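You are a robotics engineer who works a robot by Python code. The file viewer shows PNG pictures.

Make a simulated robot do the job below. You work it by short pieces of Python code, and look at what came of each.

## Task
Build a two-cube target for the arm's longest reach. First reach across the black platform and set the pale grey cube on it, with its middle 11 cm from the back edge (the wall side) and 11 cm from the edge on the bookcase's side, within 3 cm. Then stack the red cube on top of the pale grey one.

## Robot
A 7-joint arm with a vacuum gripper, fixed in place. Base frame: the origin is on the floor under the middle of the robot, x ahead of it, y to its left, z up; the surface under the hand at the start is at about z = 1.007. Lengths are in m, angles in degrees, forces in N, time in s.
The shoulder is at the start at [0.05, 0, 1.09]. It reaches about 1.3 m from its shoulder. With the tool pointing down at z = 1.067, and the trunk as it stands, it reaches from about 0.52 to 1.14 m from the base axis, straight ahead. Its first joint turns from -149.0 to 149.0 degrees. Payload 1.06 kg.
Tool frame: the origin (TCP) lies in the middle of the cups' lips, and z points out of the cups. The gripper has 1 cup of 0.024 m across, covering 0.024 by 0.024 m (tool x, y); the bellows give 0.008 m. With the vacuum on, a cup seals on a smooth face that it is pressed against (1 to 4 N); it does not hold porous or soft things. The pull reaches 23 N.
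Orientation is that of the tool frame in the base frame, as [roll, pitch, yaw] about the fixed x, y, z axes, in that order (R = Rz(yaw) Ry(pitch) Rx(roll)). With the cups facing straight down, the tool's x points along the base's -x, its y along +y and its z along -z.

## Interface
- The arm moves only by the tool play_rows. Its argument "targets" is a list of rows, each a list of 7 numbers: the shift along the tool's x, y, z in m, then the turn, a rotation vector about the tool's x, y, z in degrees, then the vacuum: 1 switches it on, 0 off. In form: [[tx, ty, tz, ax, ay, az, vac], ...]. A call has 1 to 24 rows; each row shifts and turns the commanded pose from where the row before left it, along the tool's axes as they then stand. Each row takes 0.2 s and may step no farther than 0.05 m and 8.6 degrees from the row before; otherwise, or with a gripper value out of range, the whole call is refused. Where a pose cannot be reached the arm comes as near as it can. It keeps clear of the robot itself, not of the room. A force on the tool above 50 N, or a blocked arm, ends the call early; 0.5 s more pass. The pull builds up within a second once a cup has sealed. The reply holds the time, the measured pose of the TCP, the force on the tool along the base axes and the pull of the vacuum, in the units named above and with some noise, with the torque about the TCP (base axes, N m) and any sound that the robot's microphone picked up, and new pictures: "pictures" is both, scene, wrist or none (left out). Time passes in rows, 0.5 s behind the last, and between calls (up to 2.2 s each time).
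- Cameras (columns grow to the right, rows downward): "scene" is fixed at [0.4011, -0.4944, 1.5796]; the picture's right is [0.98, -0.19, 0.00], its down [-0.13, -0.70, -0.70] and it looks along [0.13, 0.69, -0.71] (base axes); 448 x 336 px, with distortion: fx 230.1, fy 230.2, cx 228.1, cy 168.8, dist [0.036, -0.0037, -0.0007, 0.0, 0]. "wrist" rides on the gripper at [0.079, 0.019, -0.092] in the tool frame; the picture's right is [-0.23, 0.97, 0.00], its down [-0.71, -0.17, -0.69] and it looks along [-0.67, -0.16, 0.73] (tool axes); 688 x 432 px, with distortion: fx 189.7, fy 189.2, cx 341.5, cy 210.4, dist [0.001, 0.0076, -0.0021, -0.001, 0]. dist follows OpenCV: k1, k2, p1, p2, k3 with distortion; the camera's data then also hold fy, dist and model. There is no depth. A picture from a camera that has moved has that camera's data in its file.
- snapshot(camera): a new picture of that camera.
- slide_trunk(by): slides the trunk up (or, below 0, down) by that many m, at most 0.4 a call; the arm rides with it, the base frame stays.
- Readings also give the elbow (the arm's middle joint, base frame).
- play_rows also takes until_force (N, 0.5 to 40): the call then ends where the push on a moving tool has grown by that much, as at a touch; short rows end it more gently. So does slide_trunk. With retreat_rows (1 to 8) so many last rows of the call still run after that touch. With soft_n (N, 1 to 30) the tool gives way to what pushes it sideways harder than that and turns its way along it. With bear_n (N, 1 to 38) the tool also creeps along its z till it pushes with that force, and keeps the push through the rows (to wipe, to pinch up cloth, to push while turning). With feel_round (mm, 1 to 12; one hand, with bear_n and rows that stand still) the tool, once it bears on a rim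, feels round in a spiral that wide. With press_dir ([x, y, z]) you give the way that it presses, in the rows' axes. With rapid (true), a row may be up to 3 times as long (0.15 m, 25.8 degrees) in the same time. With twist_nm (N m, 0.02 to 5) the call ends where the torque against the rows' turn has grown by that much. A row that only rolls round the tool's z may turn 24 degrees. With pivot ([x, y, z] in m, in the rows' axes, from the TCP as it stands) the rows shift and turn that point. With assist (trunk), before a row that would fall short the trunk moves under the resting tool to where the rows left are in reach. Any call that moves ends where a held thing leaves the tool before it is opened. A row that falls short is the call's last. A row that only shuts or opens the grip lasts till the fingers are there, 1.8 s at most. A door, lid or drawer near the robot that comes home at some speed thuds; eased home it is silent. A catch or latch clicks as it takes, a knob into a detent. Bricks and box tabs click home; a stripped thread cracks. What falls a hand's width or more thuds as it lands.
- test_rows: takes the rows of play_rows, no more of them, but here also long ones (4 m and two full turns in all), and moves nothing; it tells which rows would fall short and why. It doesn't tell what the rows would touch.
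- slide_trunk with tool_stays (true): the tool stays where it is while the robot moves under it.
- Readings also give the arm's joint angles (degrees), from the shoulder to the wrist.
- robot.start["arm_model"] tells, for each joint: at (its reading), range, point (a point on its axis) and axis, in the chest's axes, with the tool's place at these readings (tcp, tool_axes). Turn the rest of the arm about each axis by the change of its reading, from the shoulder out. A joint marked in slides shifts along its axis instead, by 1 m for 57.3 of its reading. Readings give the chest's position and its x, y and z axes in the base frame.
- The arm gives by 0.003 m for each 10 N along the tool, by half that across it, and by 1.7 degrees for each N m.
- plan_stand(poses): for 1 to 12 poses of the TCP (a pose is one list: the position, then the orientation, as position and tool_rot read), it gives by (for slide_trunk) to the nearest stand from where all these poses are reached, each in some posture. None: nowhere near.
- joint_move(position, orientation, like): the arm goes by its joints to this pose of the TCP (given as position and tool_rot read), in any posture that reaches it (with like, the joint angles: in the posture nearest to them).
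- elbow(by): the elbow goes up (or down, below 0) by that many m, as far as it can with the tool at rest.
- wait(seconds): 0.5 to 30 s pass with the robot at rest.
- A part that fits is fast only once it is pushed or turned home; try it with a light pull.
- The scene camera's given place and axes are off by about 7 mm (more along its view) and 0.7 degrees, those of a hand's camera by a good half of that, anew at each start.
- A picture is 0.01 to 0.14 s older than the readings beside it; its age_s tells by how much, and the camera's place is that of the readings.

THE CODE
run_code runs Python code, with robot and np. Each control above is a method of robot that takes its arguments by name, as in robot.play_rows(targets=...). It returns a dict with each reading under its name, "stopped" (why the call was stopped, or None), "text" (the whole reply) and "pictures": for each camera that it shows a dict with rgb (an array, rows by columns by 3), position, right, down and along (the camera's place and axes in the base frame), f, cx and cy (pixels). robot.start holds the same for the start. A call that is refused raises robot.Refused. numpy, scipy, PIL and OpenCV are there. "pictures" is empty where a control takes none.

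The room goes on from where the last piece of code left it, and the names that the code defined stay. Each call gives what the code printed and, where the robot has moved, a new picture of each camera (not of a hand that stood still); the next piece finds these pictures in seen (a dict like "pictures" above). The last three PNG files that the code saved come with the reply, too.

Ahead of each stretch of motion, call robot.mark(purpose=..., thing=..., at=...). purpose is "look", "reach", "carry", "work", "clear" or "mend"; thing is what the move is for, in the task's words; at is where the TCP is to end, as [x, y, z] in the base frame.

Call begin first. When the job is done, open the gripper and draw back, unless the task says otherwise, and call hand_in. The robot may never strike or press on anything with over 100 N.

Request:
begin()

```text
The code runs in /workdir/runs/start0.
time: 0.0
position: [0.3649, 0.4919, 1.048]
tool_rot: [-180.0, 0.1, 179.9]
ft_force: [0.0, -0.2, -0.2]
moment: [0.03, 0.02, -0.01]
pull: 0.1
joint angles: [-57.3, 104.5, 3.5, 3.5, 0.0, -104.5, 57.3]
elbow: [0.3148, 0.4051, 1.2163]
trunk travel left (down, up): [-0.585, 0.125]
chest position: [-0.0001, 0.0004, 1.0902]
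chest axes: [[1.0, 0.0004, 0.0], [-0.0004, 1.0, -0.0001], [0.0, 0.0001, 1.0]]
at 0 s; pictures: scene, wrist
```

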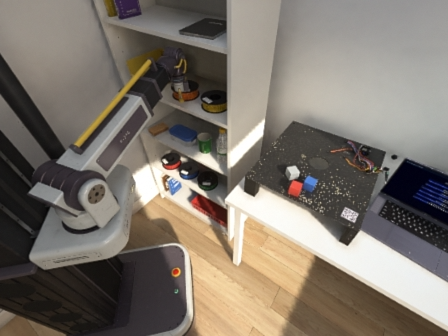

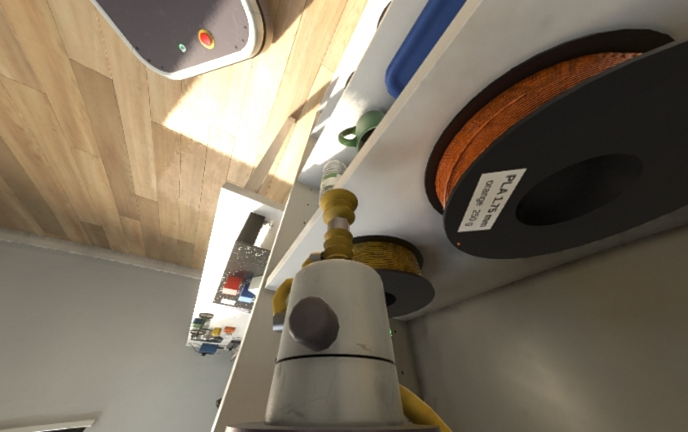

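```python
import numpy as np, cv2
from PIL import Image
s=robot.start
for k,v in s.items():
    if k!='pictures': print(k,v)
for c,p in s['pictures'].items():
    print(c,{k:v for k,v in p.items() if k!='rgb'})
im=Image.fromarray(s['pictures']['scene']['rgb'])
im.resize((1344,1008),Image.LANCZOS).save('scene_big.png')
im.crop((230,110,410,260)).resize((1260,1050),Image.BICUBIC).save('scene_crop.png')
Image.fromarray(s['pictures']['wrist']['rgb']).resize((1376,864),Image.LANCZOS).save('wrist_big.png')
```

```text
stopped None
text time: 0.0
position: [0.3649, 0.4919, 1.048]
tool_rot: [-180.0, 0.1, 179.9]
ft_force: [0.0, -0.2, -0.2]
moment: [0.03, 0.02, -0.01]
pull: 0.1
joint angles: [-57.3, 104.5, 3.5, 3.5, 0.0, -104.5, 57.3]
elbow: [0.3148, 0.4051, 1.2163]
trunk travel left (down, up): [-0.585, 0.125]
chest position: [-0.0001, 0.0004, 1.0902]
chest axes: [[1.0, 0.0004, 0.0], [-0.0004, 1.0, -0.0001], [0.0, 0.0001, 1.0]]
time 0.0
position [0.3649, 0.4919, 1.048]
tool_rot [-180.0, 0.1, 179.9]
ft_force [0.0, -0.2, -0.2]
moment [0.03, 0.02, -0.01]
pull 0.1
joint angles [-57.3, 104.5, 3.5, 3.5, 0.0, -104.5, 57.3]
elbow [0.3148, 0.4051, 1.2163]
trunk travel left (down, up) [-0.585, 0.125]
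chest position [-0.0001, 0.0004, 1.0902]
chest axes [[1.0, 0.0004, 0.0], [-0.0004, 1.0, -0.0001], [0.0, 0.0001, 1.0]]
arm_model {'at': [-57.31, 104.47, 3.54, 3.54, 0.0, -104.46, 57.29], 'range': [[-147.0, 147.0], [38.0, 138.0], [0.0, 18.0], [0.0, 18.0], [-164.0, 164.0], [-115.0, 115.0], [-172.0, 172.0]], 'point': [[0.05, -0.0001, -0.1299], [0.05, -0.0002, 0.0001], [0.2705, 0.3435, 0.1055], [0.3133, 0.4101, 0.1259], [0.3133, 0.4101, 0.1259], [0.3656, 0.4916, 0.1509], [0.3656, 0.4916, 0.0859]], 'axis': [[0.0, 0.0001, -1.0], [0.8416, -0.5401, -0.0001], [0.523, 0.8149, 0.2499], [0.523, 0.8149, 0.2499], [0.523, 0.8149, 0.2499], [0.8416, -0.5401, -0.0001], [0.0, 0.0001, -1.0]], 'slides': [False, False, True, True, False, False, False], 'tcp': [0.3656, 0.4916, -0.0421], 'tool_axes': [[-1.0, -0.0004, 0.0], [-0.0004, 1.0, 0.0001], [0.0, 0.0001, -1.0]]}
scene {'position': array([ 0.4011, -0.4944,  1.5796]), 'right': array([ 0.9819, -0.1895,  0.    ]), 'down': array([-0.1345, -0.6969, -0.7045]), 'along': array([ 0.1335,  0.6917, -0.7097]), 'f': 230.1, 'cx': 228.1, 'cy': 168.8, 'fy': 230.2, 'dist': array([ 0.036 , -0.0037, -0.0007,  0.    ,  0.    ]), 'model': 'radial', 'age_s': 0.085}
wrist {'position': array([0.2864, 0.5114, 1.1404]), 'right': array([2.333e-01, 9.724e-01, 8.000e-04]), 'down': array([ 0.7079, -0.1704,  0.6854]), 'along': array([ 0.6667, -0.1594, -0.7281]), 'f': 189.7, 'cx': 341.5, 'cy': 210.4, 'fy': 189.2, 'dist': array([ 0.001 ,  0.0076, -0.0021, -0.001 ,  0.    ]), 'model': 'radial', 'age_s': 0.029}
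at 0 s; pictures: scene_big.png, scene_crop.png, wrist_big.png
```

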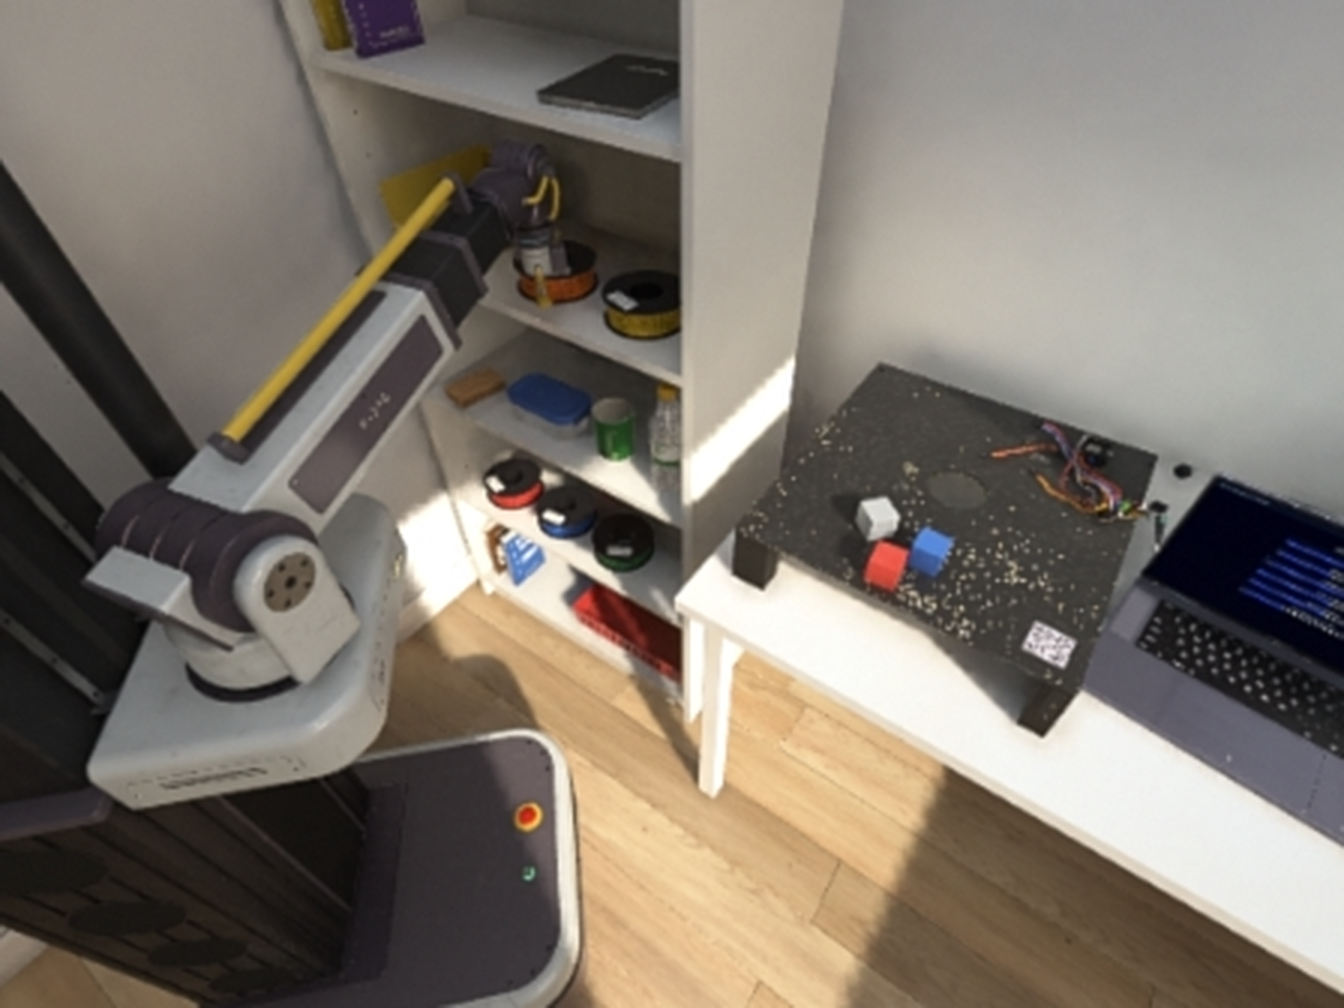

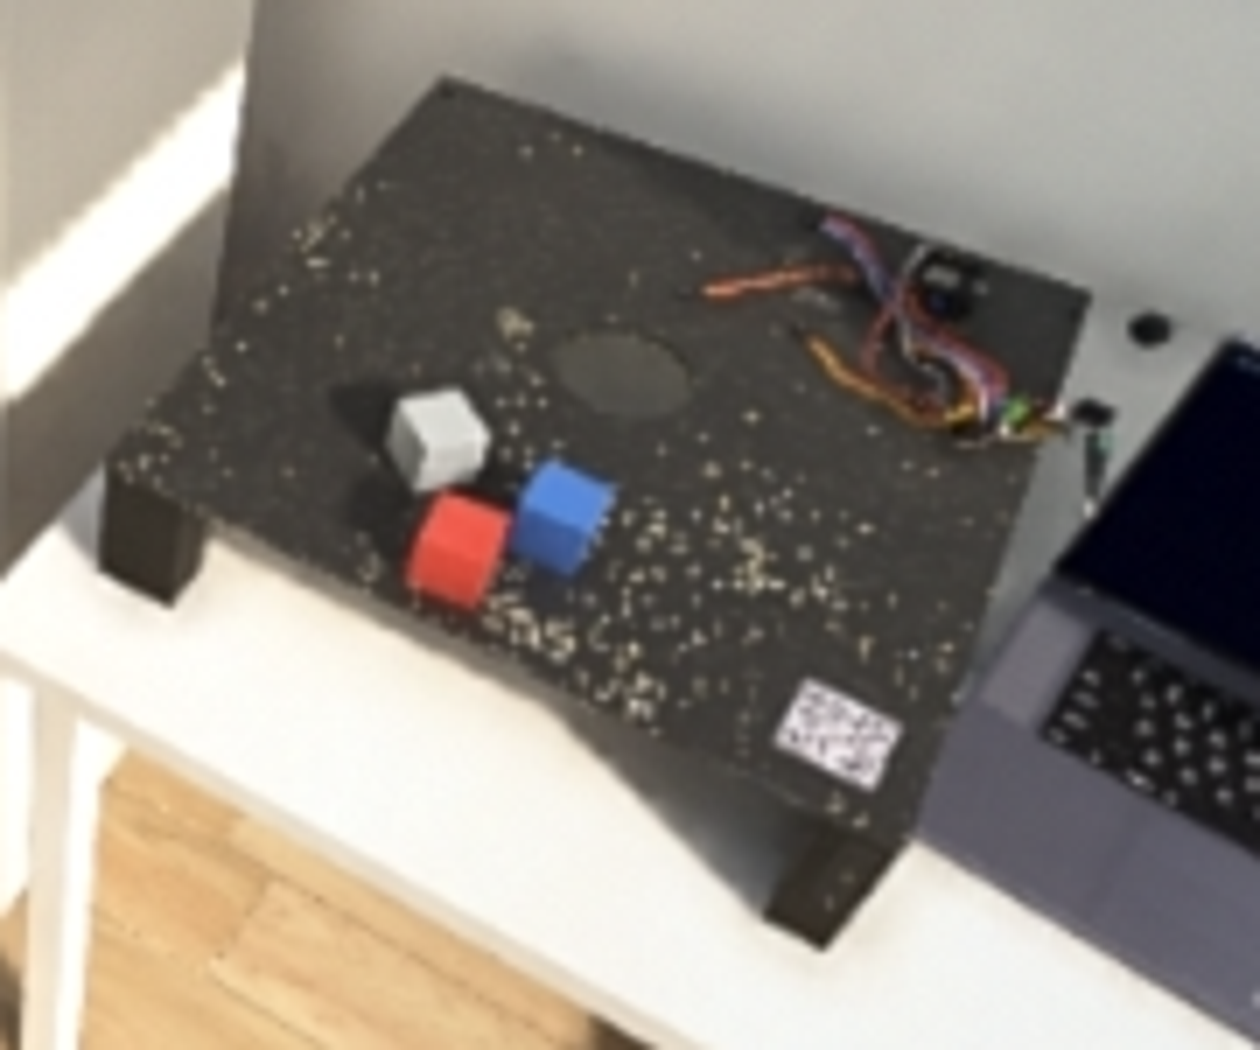

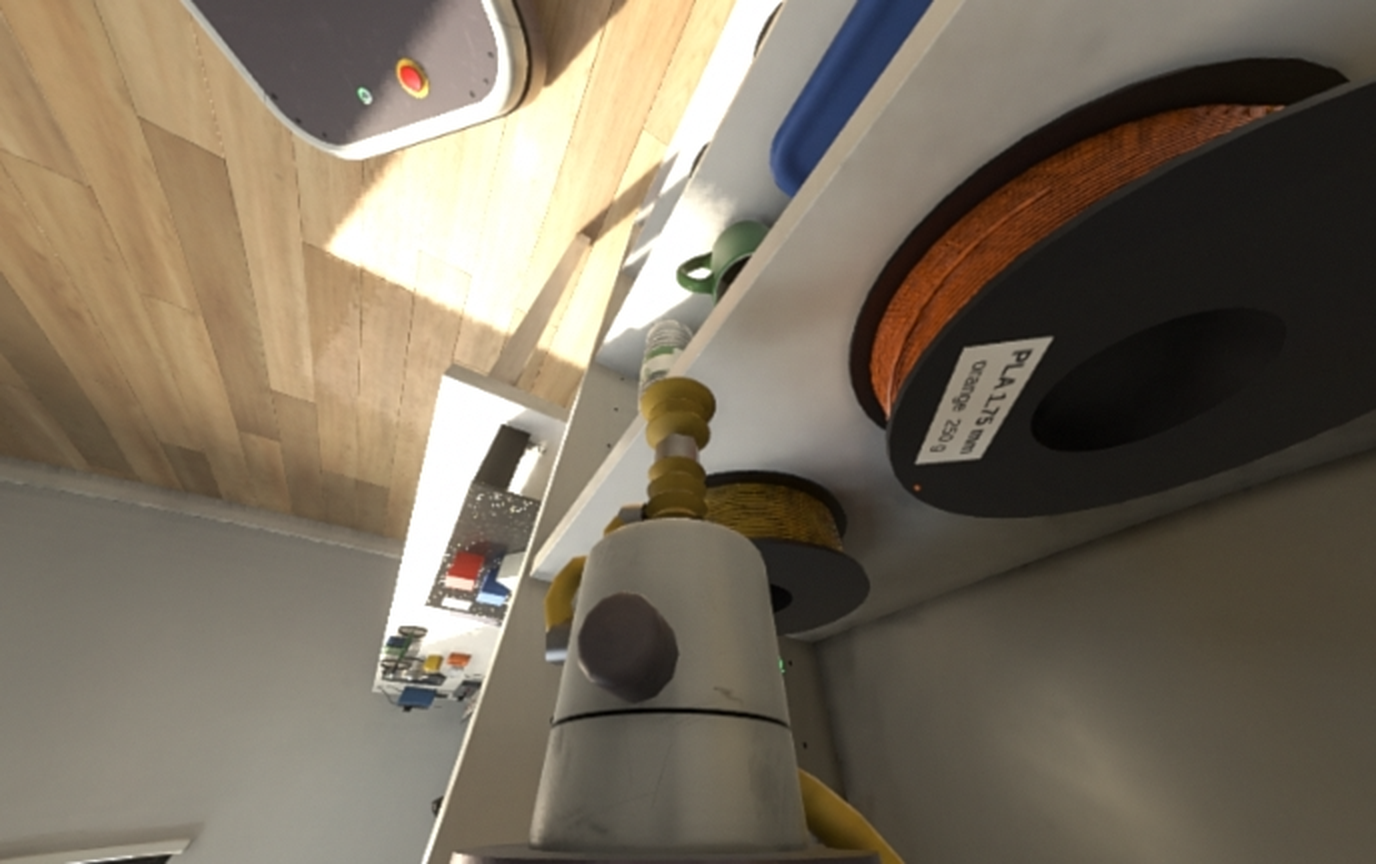

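```python
def K(p): return np.array([[p['f'],0,p['cx']],[0,p['fy'],p['cy']],[0,0,1.]])
def ray(p,uv):
    n=cv2.undistortPoints(np.array([[uv]],float),K(p),np.array(p['dist'],float))[0,0]
    d=n[0]*np.array(p['right'])+n[1]*np.array(p['down'])+np.array(p['along'])
    return np.array(p['position']),d/np.linalg.norm(d)
def onz(p,uv,z):
    o,d=ray(p,uv); return o+d*(z-o[2])/d[2]
def proj(p,X):
    X=np.atleast_2d(np.array(X,float))
    R=np.array([p['right'],p['down'],p['along']])
    c=(X-np.array(p['position']))@R.T
    return cv2.projectPoints(c,np.zeros(3),np.zeros(3),K(p),np.array(p['dist'],float))[0][:,0]
def tri(*obs):
    A=np.zeros((3,3));b=np.zeros(3);rs=[]
    for p,uv in obs:
        o,d=ray(p,uv);M=np.eye(3)-np.outer(d,d);A+=M;b+=M@o;rs.append((o,M))
    X=np.linalg.solve(A,b)
    return X,[float(np.linalg.norm(M@(X-o))) for o,M in rs]
from PIL import ImageDraw
def crop(p,box,sc,name,pts=(),step=10,rgb=None):
    im=Image.fromarray(p['rgb'] if rgb is None else rgb).crop(box).resize(((box[2]-box[0])*sc,(box[3]-box[1])*sc),Image.BICUBIC)
    d=ImageDraw.Draw(im)
    for u in range(-(-box[0]//step)*step,box[2],step):
        x=(u-box[0]+.5)*sc; d.line([(x,0),(x,8)],fill=(0,255,0)); d.text((x+2,8),str(u),fill=(0,255,0))
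    for v in range(-(-box[1]//step)*step,box[3],step):
        y=(v-box[1]+.5)*sc; d.line([(0,y),(8,y)],fill=(0,255,0)); d.text((10,y-5),str(v),fill=(0,255,0))
    for u,v in pts:
        x=(u-box[0]+.5)*sc;y=(v-box[1]+.5)*sc
        d.ellipse([x-3,y-3,x+3,y+3],outline=(255,0,255))
    im.save(name)
S0=s['pictures']['scene'];W0=s['pictures']['wrist']
# average several snapshots
sc=[robot.snapshot(camera='scene') for _ in range(6)]
print(sc[0].keys(), sc[-1]['text'])
Savg=np.mean([r['pictures']['scene']['rgb'].astype(float) for r in sc],0).round().astype(np.uint8)
crop(S0,(220,110,400,260),7,'a.png',rgb=Savg)
crop(W0,(180,170,310,340),7,'b.png')
```

```text
dict_keys(['stopped', 'text', 'taken', 'pictures']) taken
at 0 s; pictures: a.png, b.png
```

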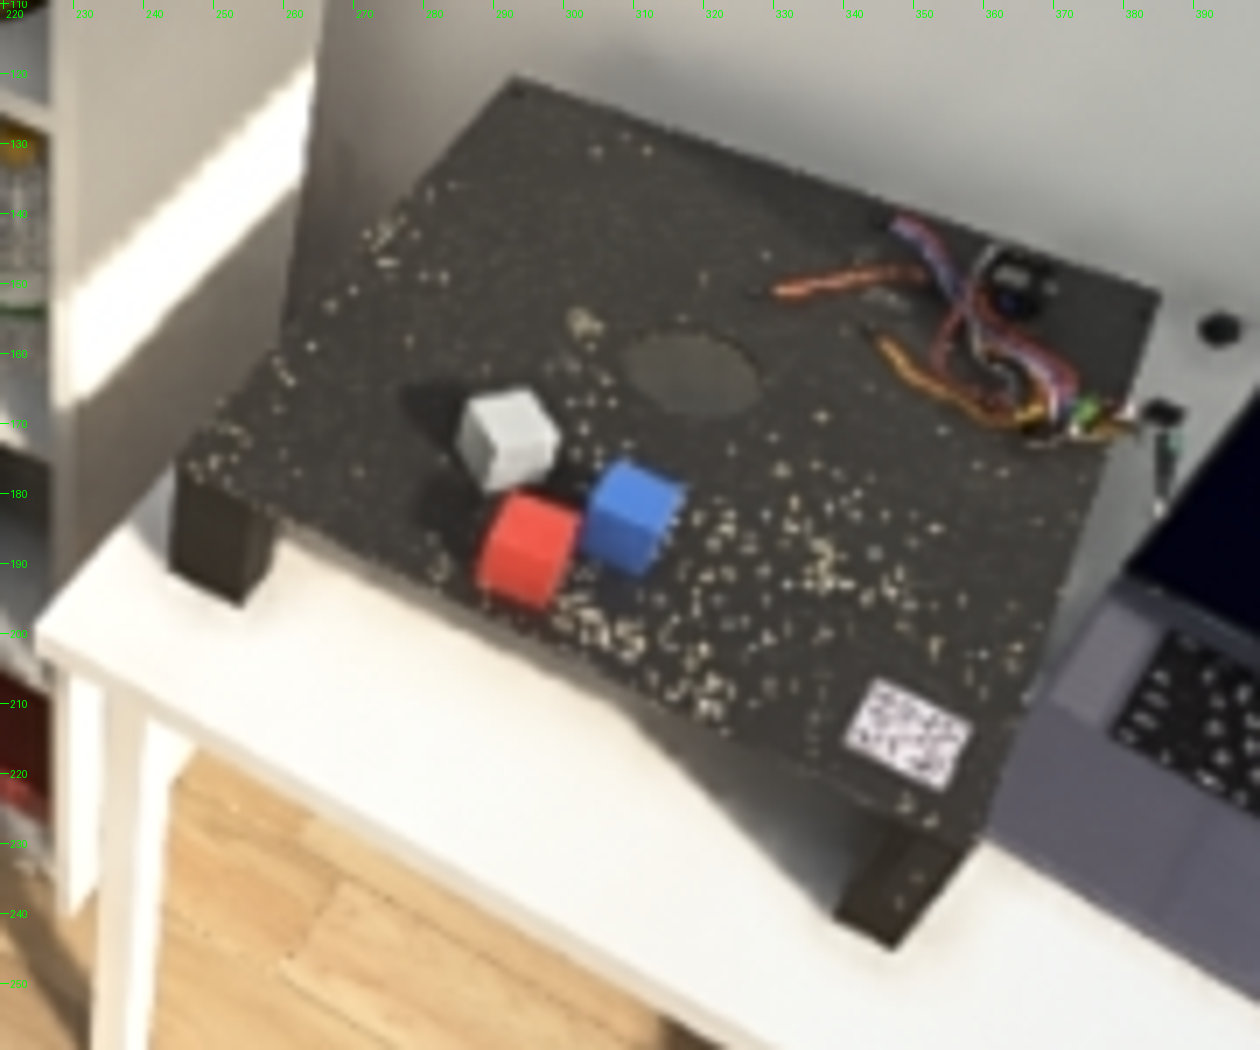

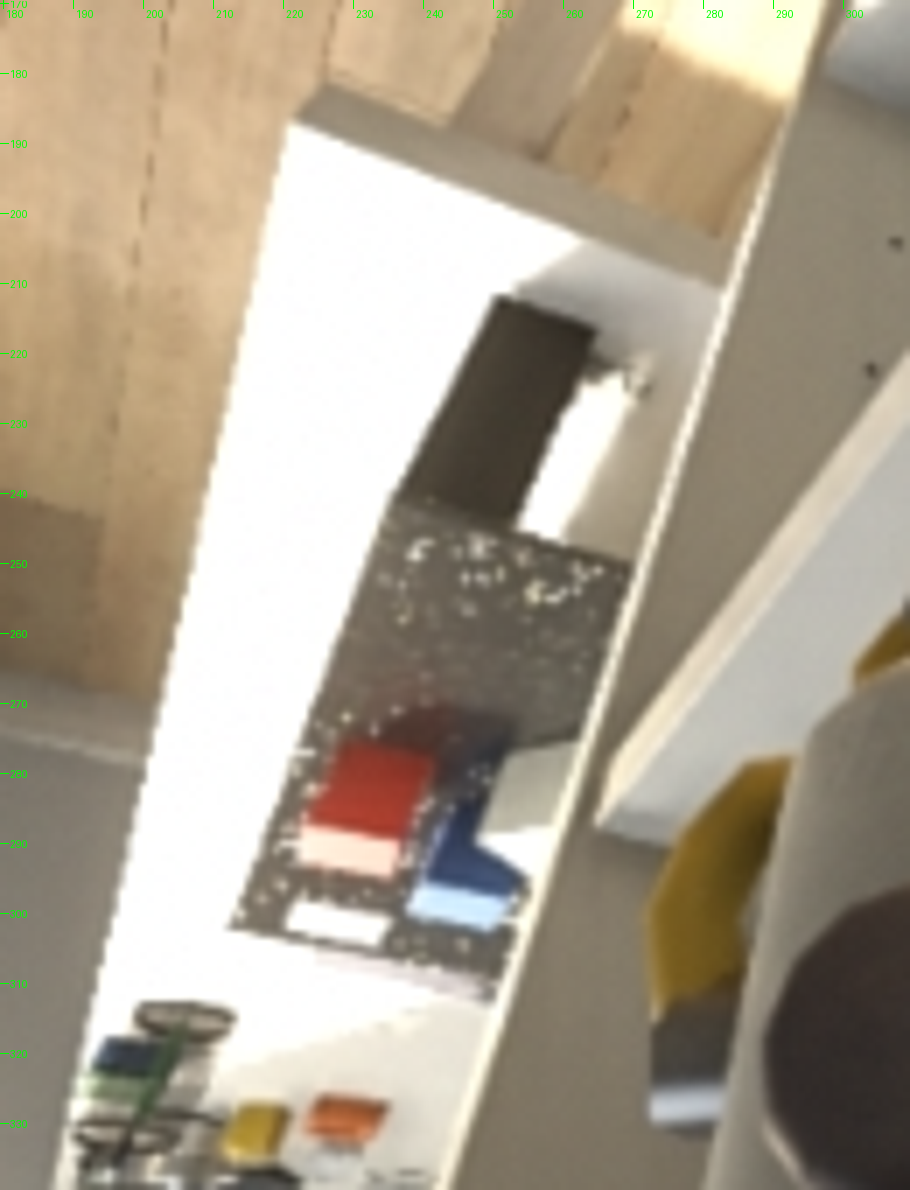

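```python
np.set_printoptions(precision=4,suppress=True)
pairs={'table corner':((224.5,199.3),(221,187)),
'plat FL':((244.5,176),(235.5,240)),
'plat FR':((358.5,230.5),(212,302)),
'leg FL bottom':((243.5,190.7),(250,211.7)),
'red top c':((296,185),(229.3,291)),
'blue top c':((311,180.3),(245.5,299)),
'QR':((349.3,214.3),(228,301.3)),
'estop':((176,272),(205.5,38)),
'greenbtn':((176,291),(182,47.5)),
}
for k,(a,b) in pairs.items(): print(k,*tri((S0,a),(W0,b)))
for z in (0.83,0.85,0.87):
    print(z,[onz(S0,u,z)[:2] for u in [(244.5,176),(293,120.3),(385.5,151.5),(358.5,230.5)]])
print('shelf edge wrist',[onz(W0,u,1.007) for u in [(265,287),(309,229),(483,0)]])
print('shelf edge scene',[onz(S0,u,1.007) for u in [(226.5,125),(160,98)]])
print(proj(S0,s['position']),proj(W0,s['position']))
crop(S0,(90,0,290,170),6,'a.png',rgb=Savg,pts=proj(S0,s['position']))
```

```text
table corner [0.504  0.1368 0.7367] [0.0024947982252115633, 0.002494798225211565]
plat FL [0.5988 0.1633 0.8442] [0.002648024176587219, 0.0026480241765872237]
plat FR [ 0.929  -0.167   0.8435] [0.00315949964421521, 0.0031594996442153578]
leg FL bottom [0.5989 0.1646 0.7417] [0.003417866090027671, 0.0034178660900277117]
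red top c [0.7757 0.0397 0.886 ] [0.002596091910187431, 0.0025960919101873487]
blue top c [0.8441 0.0517 0.8855] [0.003099008054027296, 0.0030990080540269603]
QR [ 0.9353 -0.1002  0.8443] [0.0024604704526542762, 0.0024604704526546366]
estop [0.2062 0.0552 0.2541] [0.0046008138984850126, 0.004600813898485074]
greenbtn [ 0.2065 -0.0427  0.2537] [0.0016323550793761778, 0.0016323550793761886]
0.83 [array([0.6052, 0.178 ]), array([0.9844, 0.5521]), array([1.318 , 0.2069]), array([ 0.9424, -0.159 ])]
0.85 [array([0.5998, 0.1601]), array([0.9689, 0.5241]), array([1.2935, 0.1882]), array([ 0.928 , -0.1679])]
0.87 [array([0.5943, 0.1421]), array([0.9533, 0.4962]), array([1.2691, 0.1695]), array([ 0.9135, -0.1769])]
shelf edge wrist [array([0.541 , 0.3278, 1.007 ]), array([0.427 , 0.4422, 1.007 ]), array([0.293, 0.578, 1.007])]
shelf edge scene [array([0.5525, 0.3263, 1.007 ]), array([0.269 , 0.6173, 1.007 ])]
[[179.3242 101.2216]] [[340.384  203.5562]]
at 0 s; pictures: a.png
```

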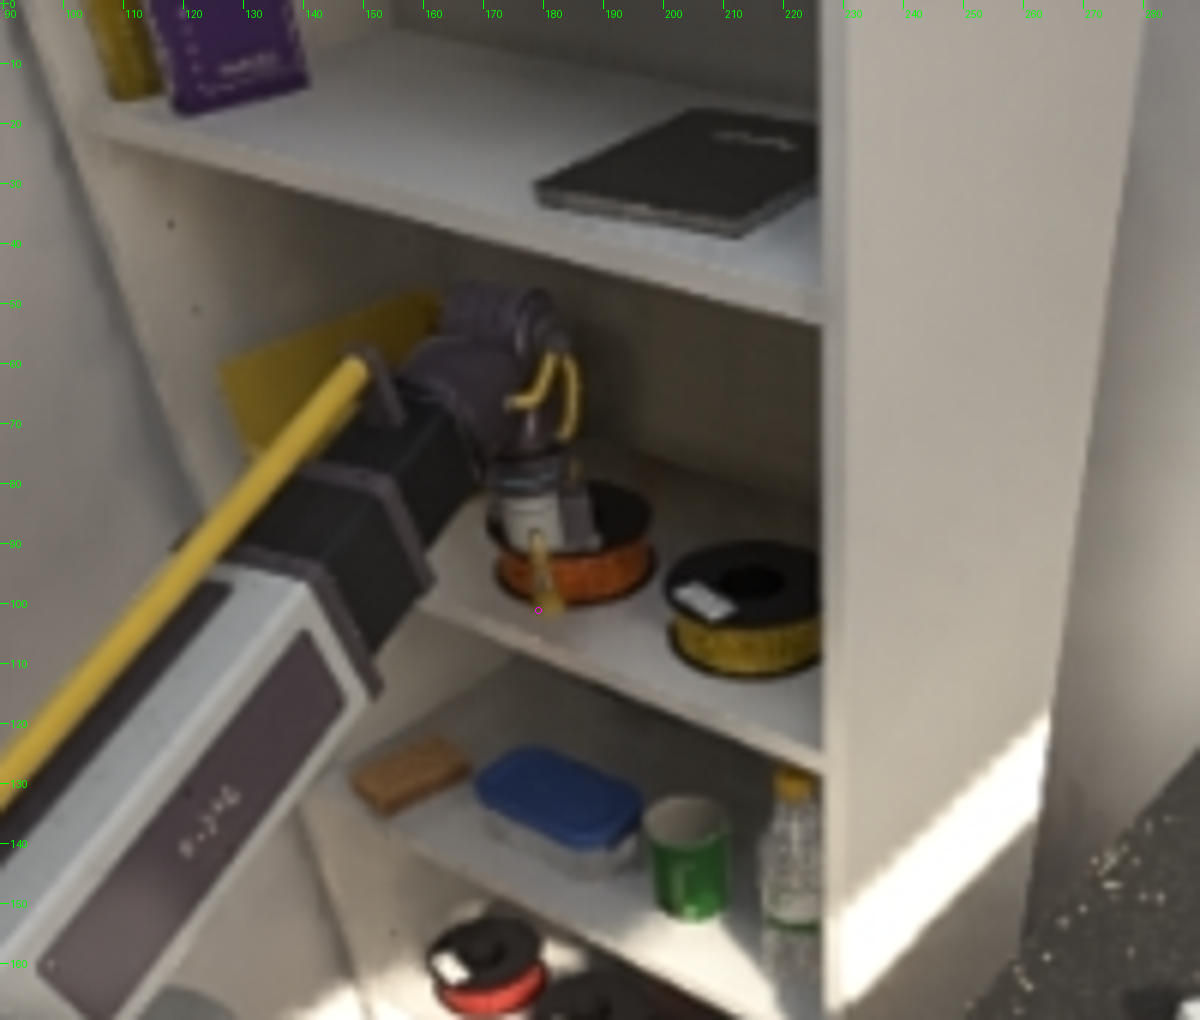

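```python
def vline(*obs):
    A=[];b=[]
    for p,uv in obs:
        o,d=ray(p,uv);n=np.array([-d[1],d[0]]);n/=np.linalg.norm(n);A.append(n);b.append(n@o[:2])
    return np.linalg.lstsq(np.array(A),np.array(b),rcond=None)[0]
print('inner',vline((S0,(226.5,100)),(W0,(271.3,250))),'outer',vline((S0,(230.5,100)),(W0,(269.3,250))))
print('back of side',vline((S0,(279.5,0)),(S0,(260,153))))
print('grey top',onz(S0,(292.3,169.5),0.886))
sh=np.array([0.05,0])
corner=vline((S0,(230.5,100)),(W0,(269.3,250)))
T=np.array([0.972,0.378]);d=(T-sh)/np.linalg.norm(T-sh)
print('lateral',np.cross(np.r_[d,0],np.r_[corner-sh,0])[2],'along',d@(corner-sh),np.linalg.norm(T-sh))
crop(S0,(20,40,200,240),6,'a.png',rgb=Savg,pts=proj(S0,[np.array([0.05,0,1.09])+t*np.array([0.523,0.8149,0.2499]) for t in np.arange(0,0.61,0.05)]))
crop(S0,(275,158,325,203),22,'b.png',rgb=Savg,step=5)
print(robot.plan_stand(poses=[[0.972,0.378,0.886,180,0,180],[0.972,0.378,1.0,180,0,180],[0.79,0.11,0.886,180,0,180]])['text'])
```

```text
inner [0.5502 0.3107] outer [0.563  0.2963]
back of side [ 0.4011 -0.4944]
grey top [0.797  0.1261 0.886 ]
lateral 0.07951161430810447 along 0.5870669474400869 0.9964777970431653
by: 0.0
at 0 s; pictures: scene, wrist, a.png, b.png
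```

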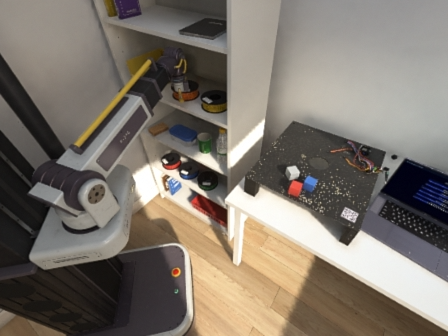

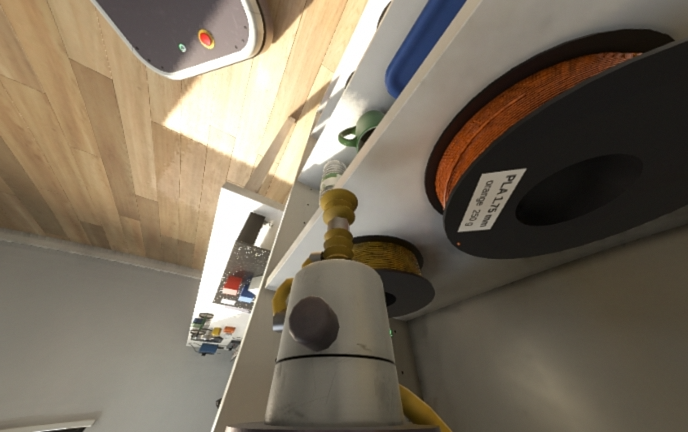

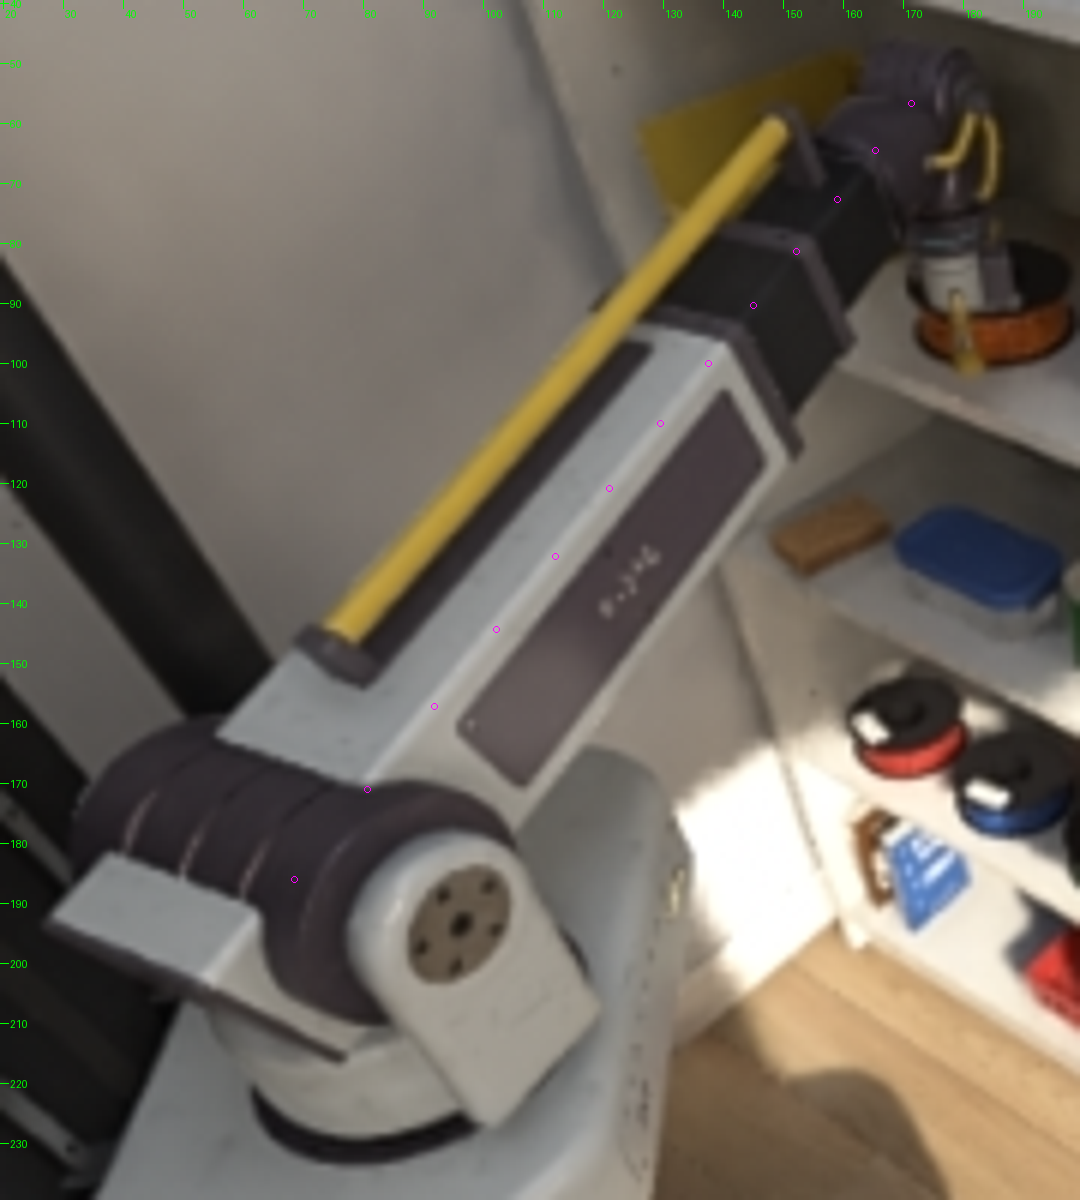

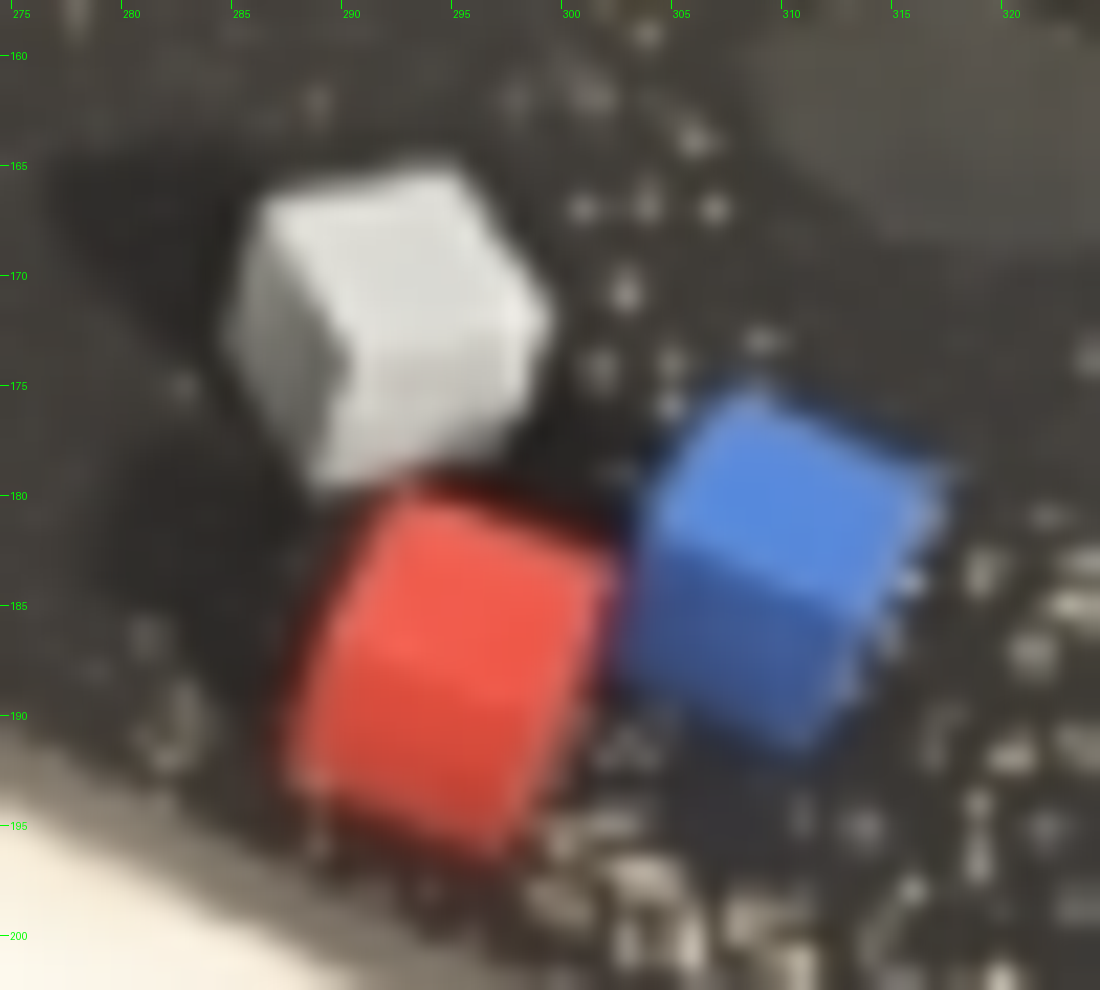

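```python
from scipy.spatial.transform import Rotation as Rot
from scipy.interpolate import PchipInterpolator
ax=np.array([0.523,0.8149,0.2499]);rt=np.array([0.8416,-0.5401,0]);up=np.cross(rt,ax);SH=np.array([0.05,0,1.09])
def sect(edges):
    A=[];b=[]
    for uv,sr,su in edges:
        o,d=ray(S0,uv);n=np.cross(d,ax);n/=np.linalg.norm(n);A.append([sr*n@rt,su*n@up,1]);b.append(n@(o-SH))
    return np.linalg.solve(A,b)
print('stage1',sect([((55.5,162),-1,1),((80,170.5),1,1),((115,163.5),1,-1)]))
g=np.array([onz(S0,u,0.886) for u in [(286.3,166.5),(295,165),(299.8,172),(290.5,173.5)]])
r_=np.array([onz(S0,u,0.886) for u in [(292.7,179.5),(302.5,183),(299.3,190),(289.3,186.7)]])
def sq(c):
    e=np.roll(c,-1,0)-c; a=np.arctan2(e[:,1],e[:,0])
    return c.mean(0),np.linalg.norm(e,axis=1),np.degrees(np.angle(np.exp(4j*a).sum())/4)
print(sq(g),sq(r_))
def Rdown(dyaw): return Rot.from_euler('xyz',[180,0,180+dyaw],degrees=True)
cmd={'p':np.array([0.3652,0.4918,1.048]),'R':Rdown(0)}
def mkrows(P,Y,vac,c=None):
    c=c or cmd
    p=c['p'].copy();R=c['R'];rows=[]
    for q,y in zip(P,Y):
        Rn=Rdown(y)
        rows.append([*map(float,R.inv().apply(np.array(q)-p)),*map(float,(R.inv()*Rn).as_rotvec(degrees=True)),vac])
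        p=np.array(q,float);R=Rn
    return rows,{'p':p,'R':R}
def resample(D,n,ramp=0.2):
    L=np.r_[0,np.cumsum(np.linalg.norm(np.diff(D,axis=0),axis=1))]
    t=np.linspace(0,1,1001);v=np.clip(np.minimum(t,1-t)/ramp,0.15,1);c=np.r_[0,np.cumsum((v[1:]+v[:-1])/2)];c/=c[-1]
    f=np.interp(np.arange(1,n+1)/n,t,c)
    return np.array([np.interp(f*L[-1],L,D[:,i]) for i in range(3)]).T,f
from scipy.interpolate import BSpline
def bspl(C,k=3):
    C=np.array(C,float);n=len(C);k=min(k,n-1)
    t=np.r_[[0]*k,np.linspace(0,1,n-k+1),[1]*k]
    return BSpline(t,C,k)(np.linspace(0,1,400))
def pol(r,a,z): return [0.05+r*np.cos(np.radians(a)),r*np.sin(np.radians(a)),z]
hover=np.array([0.795,0.124,0.965])
D=bspl([cmd['p'],pol(0.50,57.3,1.05),pol(0.468,53,1.05),pol(0.472,41,1.05),pol(0.472,29,1.05),pol(0.475,17,1.045),pol(0.56,10,1.03),pol(0.73,9.5,1.01),hover])
P,f=resample(D,22,0.15)
rows,c2=mkrows(P,np.zeros(len(P)),0)
for q,rw in zip(P,rows): print(q,round(np.hypot(q[0]-.05,q[1]),3),'corner',round(np.linalg.norm(q[:2]-corner),3),'front',round(0.608-(q[0]+q[1])/2**.5,3),round(np.linalg.norm(rw[:3]),3))
print(robot.test_rows(targets=rows)['text'])
```

```text
stage1 [ 0.0425  0.0429 -0.0002]
(array([0.8   , 0.1273, 0.886 ]), array([0.04  , 0.0434, 0.0412, 0.0426]), np.float64(2.6220535555906954)) (array([0.7786, 0.0433, 0.886 ]), array([0.0398, 0.0415, 0.0392, 0.0435]), np.float64(-38.83312169669987))
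[0.3613 0.4856 1.0482] 0.577 corner 0.277 front 0.009 0.007
[0.3524 0.4706 1.0486] 0.559 corner 0.273 front 0.026 0.018
[0.3393 0.4445 1.0492] 0.53 corner 0.268 front 0.054 0.029
[0.33   0.4079 1.0498] 0.495 corner 0.258 front 0.086 0.038
[0.3429 0.3724 1.05  ] 0.474 corner 0.233 front 0.102 0.038
[0.3681 0.3432 1.05  ] 0.468 corner 0.201 front 0.105 0.039
[0.395  0.3157 1.05  ] 0.468 corner 0.169 front 0.105 0.039
[0.4204 0.2866 1.05  ] 0.468 corner 0.143 front 0.108 0.039
[0.443  0.2554 1.0498] 0.469 corner 0.127 front 0.114 0.039
[0.463  0.2225 1.049 ] 0.469 corner 0.124 front 0.123 0.039
[0.4818 0.1889 1.0475] 0.471 corner 0.135 front 0.134 0.039
[0.5037 0.1574 1.0447] 0.48 corner 0.151 front 0.141 0.038
[0.5325 0.1323 1.0406] 0.5 corner 0.167 front 0.138 0.038
[0.5675 0.1175 1.0355] 0.531 corner 0.179 front 0.124 0.038
[0.6052 0.1111 1.0304] 0.566 corner 0.19 front 0.102 0.038
[0.6433 0.11   1.0254] 0.603 corner 0.203 front 0.075 0.039
[0.6814 0.1116 1.0198] 0.641 corner 0.219 front 0.047 0.039
[0.719  0.1148 1.0116] 0.679 corner 0.239 front 0.018 0.039
[0.7545 0.1187 0.999 ] 0.714 corner 0.261 front -0.009 0.038
[0.7791 0.1218 0.9837] 0.739 corner 0.278 front -0.029 0.029
[0.7911 0.1235 0.9711] 0.751 corner 0.286 front -0.039 0.017
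[0.795 0.124 0.965] 0.755 corner 0.289 front -0.042 0.007
every row is in reach
at 0 s; pictures: scene, wrist
```

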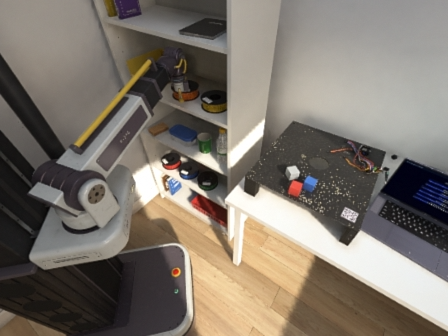

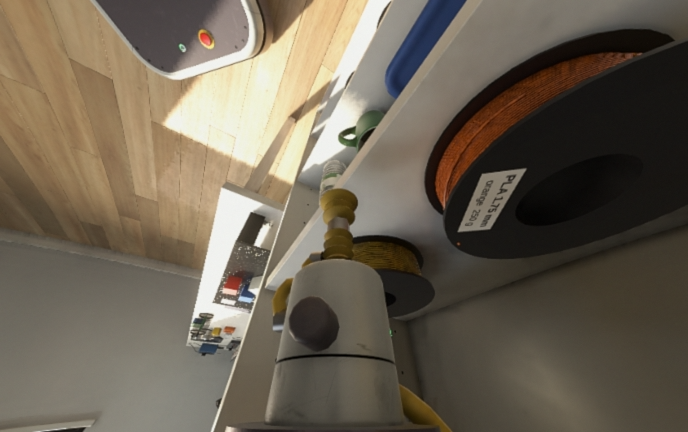

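```python
robot.mark(purpose='reach',thing='pale grey cube',at=[0.797,0.126,0.886])
r=robot.play_rows(targets=rows,pictures='both');cmd=c2
print(r['text'])
W1=robot.snapshot(camera='wrist')['pictures']['wrist'];S1=robot.snapshot(camera='scene')['pictures']['scene']
crop(W1,(0,0,688,432),2,'a.png',step=50)
crop(W1,(190,70,400,230),6,'b.png')
```

```text
time: 4.8
position: [0.7954, 0.1233, 0.9642]
tool_rot: [-180.0, 0.1, 179.9]
ft_force: [0.0, -0.5, 0.1]
moment: [0.01, -0.01, -0.03]
pull: 0.1
joint angles: [-9.4, 95.1, 8.0, 8.0, 0.0, -95.1, 9.4]
elbow: [0.6982, 0.1065, 1.1472]
joints allow a turn about the tool's z of: [160.0, -180.0]
trunk travel left (down, up): [-0.585, 0.125]
chest position: [-0.0, 0.0003, 1.0902]
chest axes: [[1.0, 0.0, -0.0001], [0.0, 1.0, -0.0001], [0.0001, 0.0001, 1.0]]
at 5 s; pictures: scene, wrist, a.png, b.png
```

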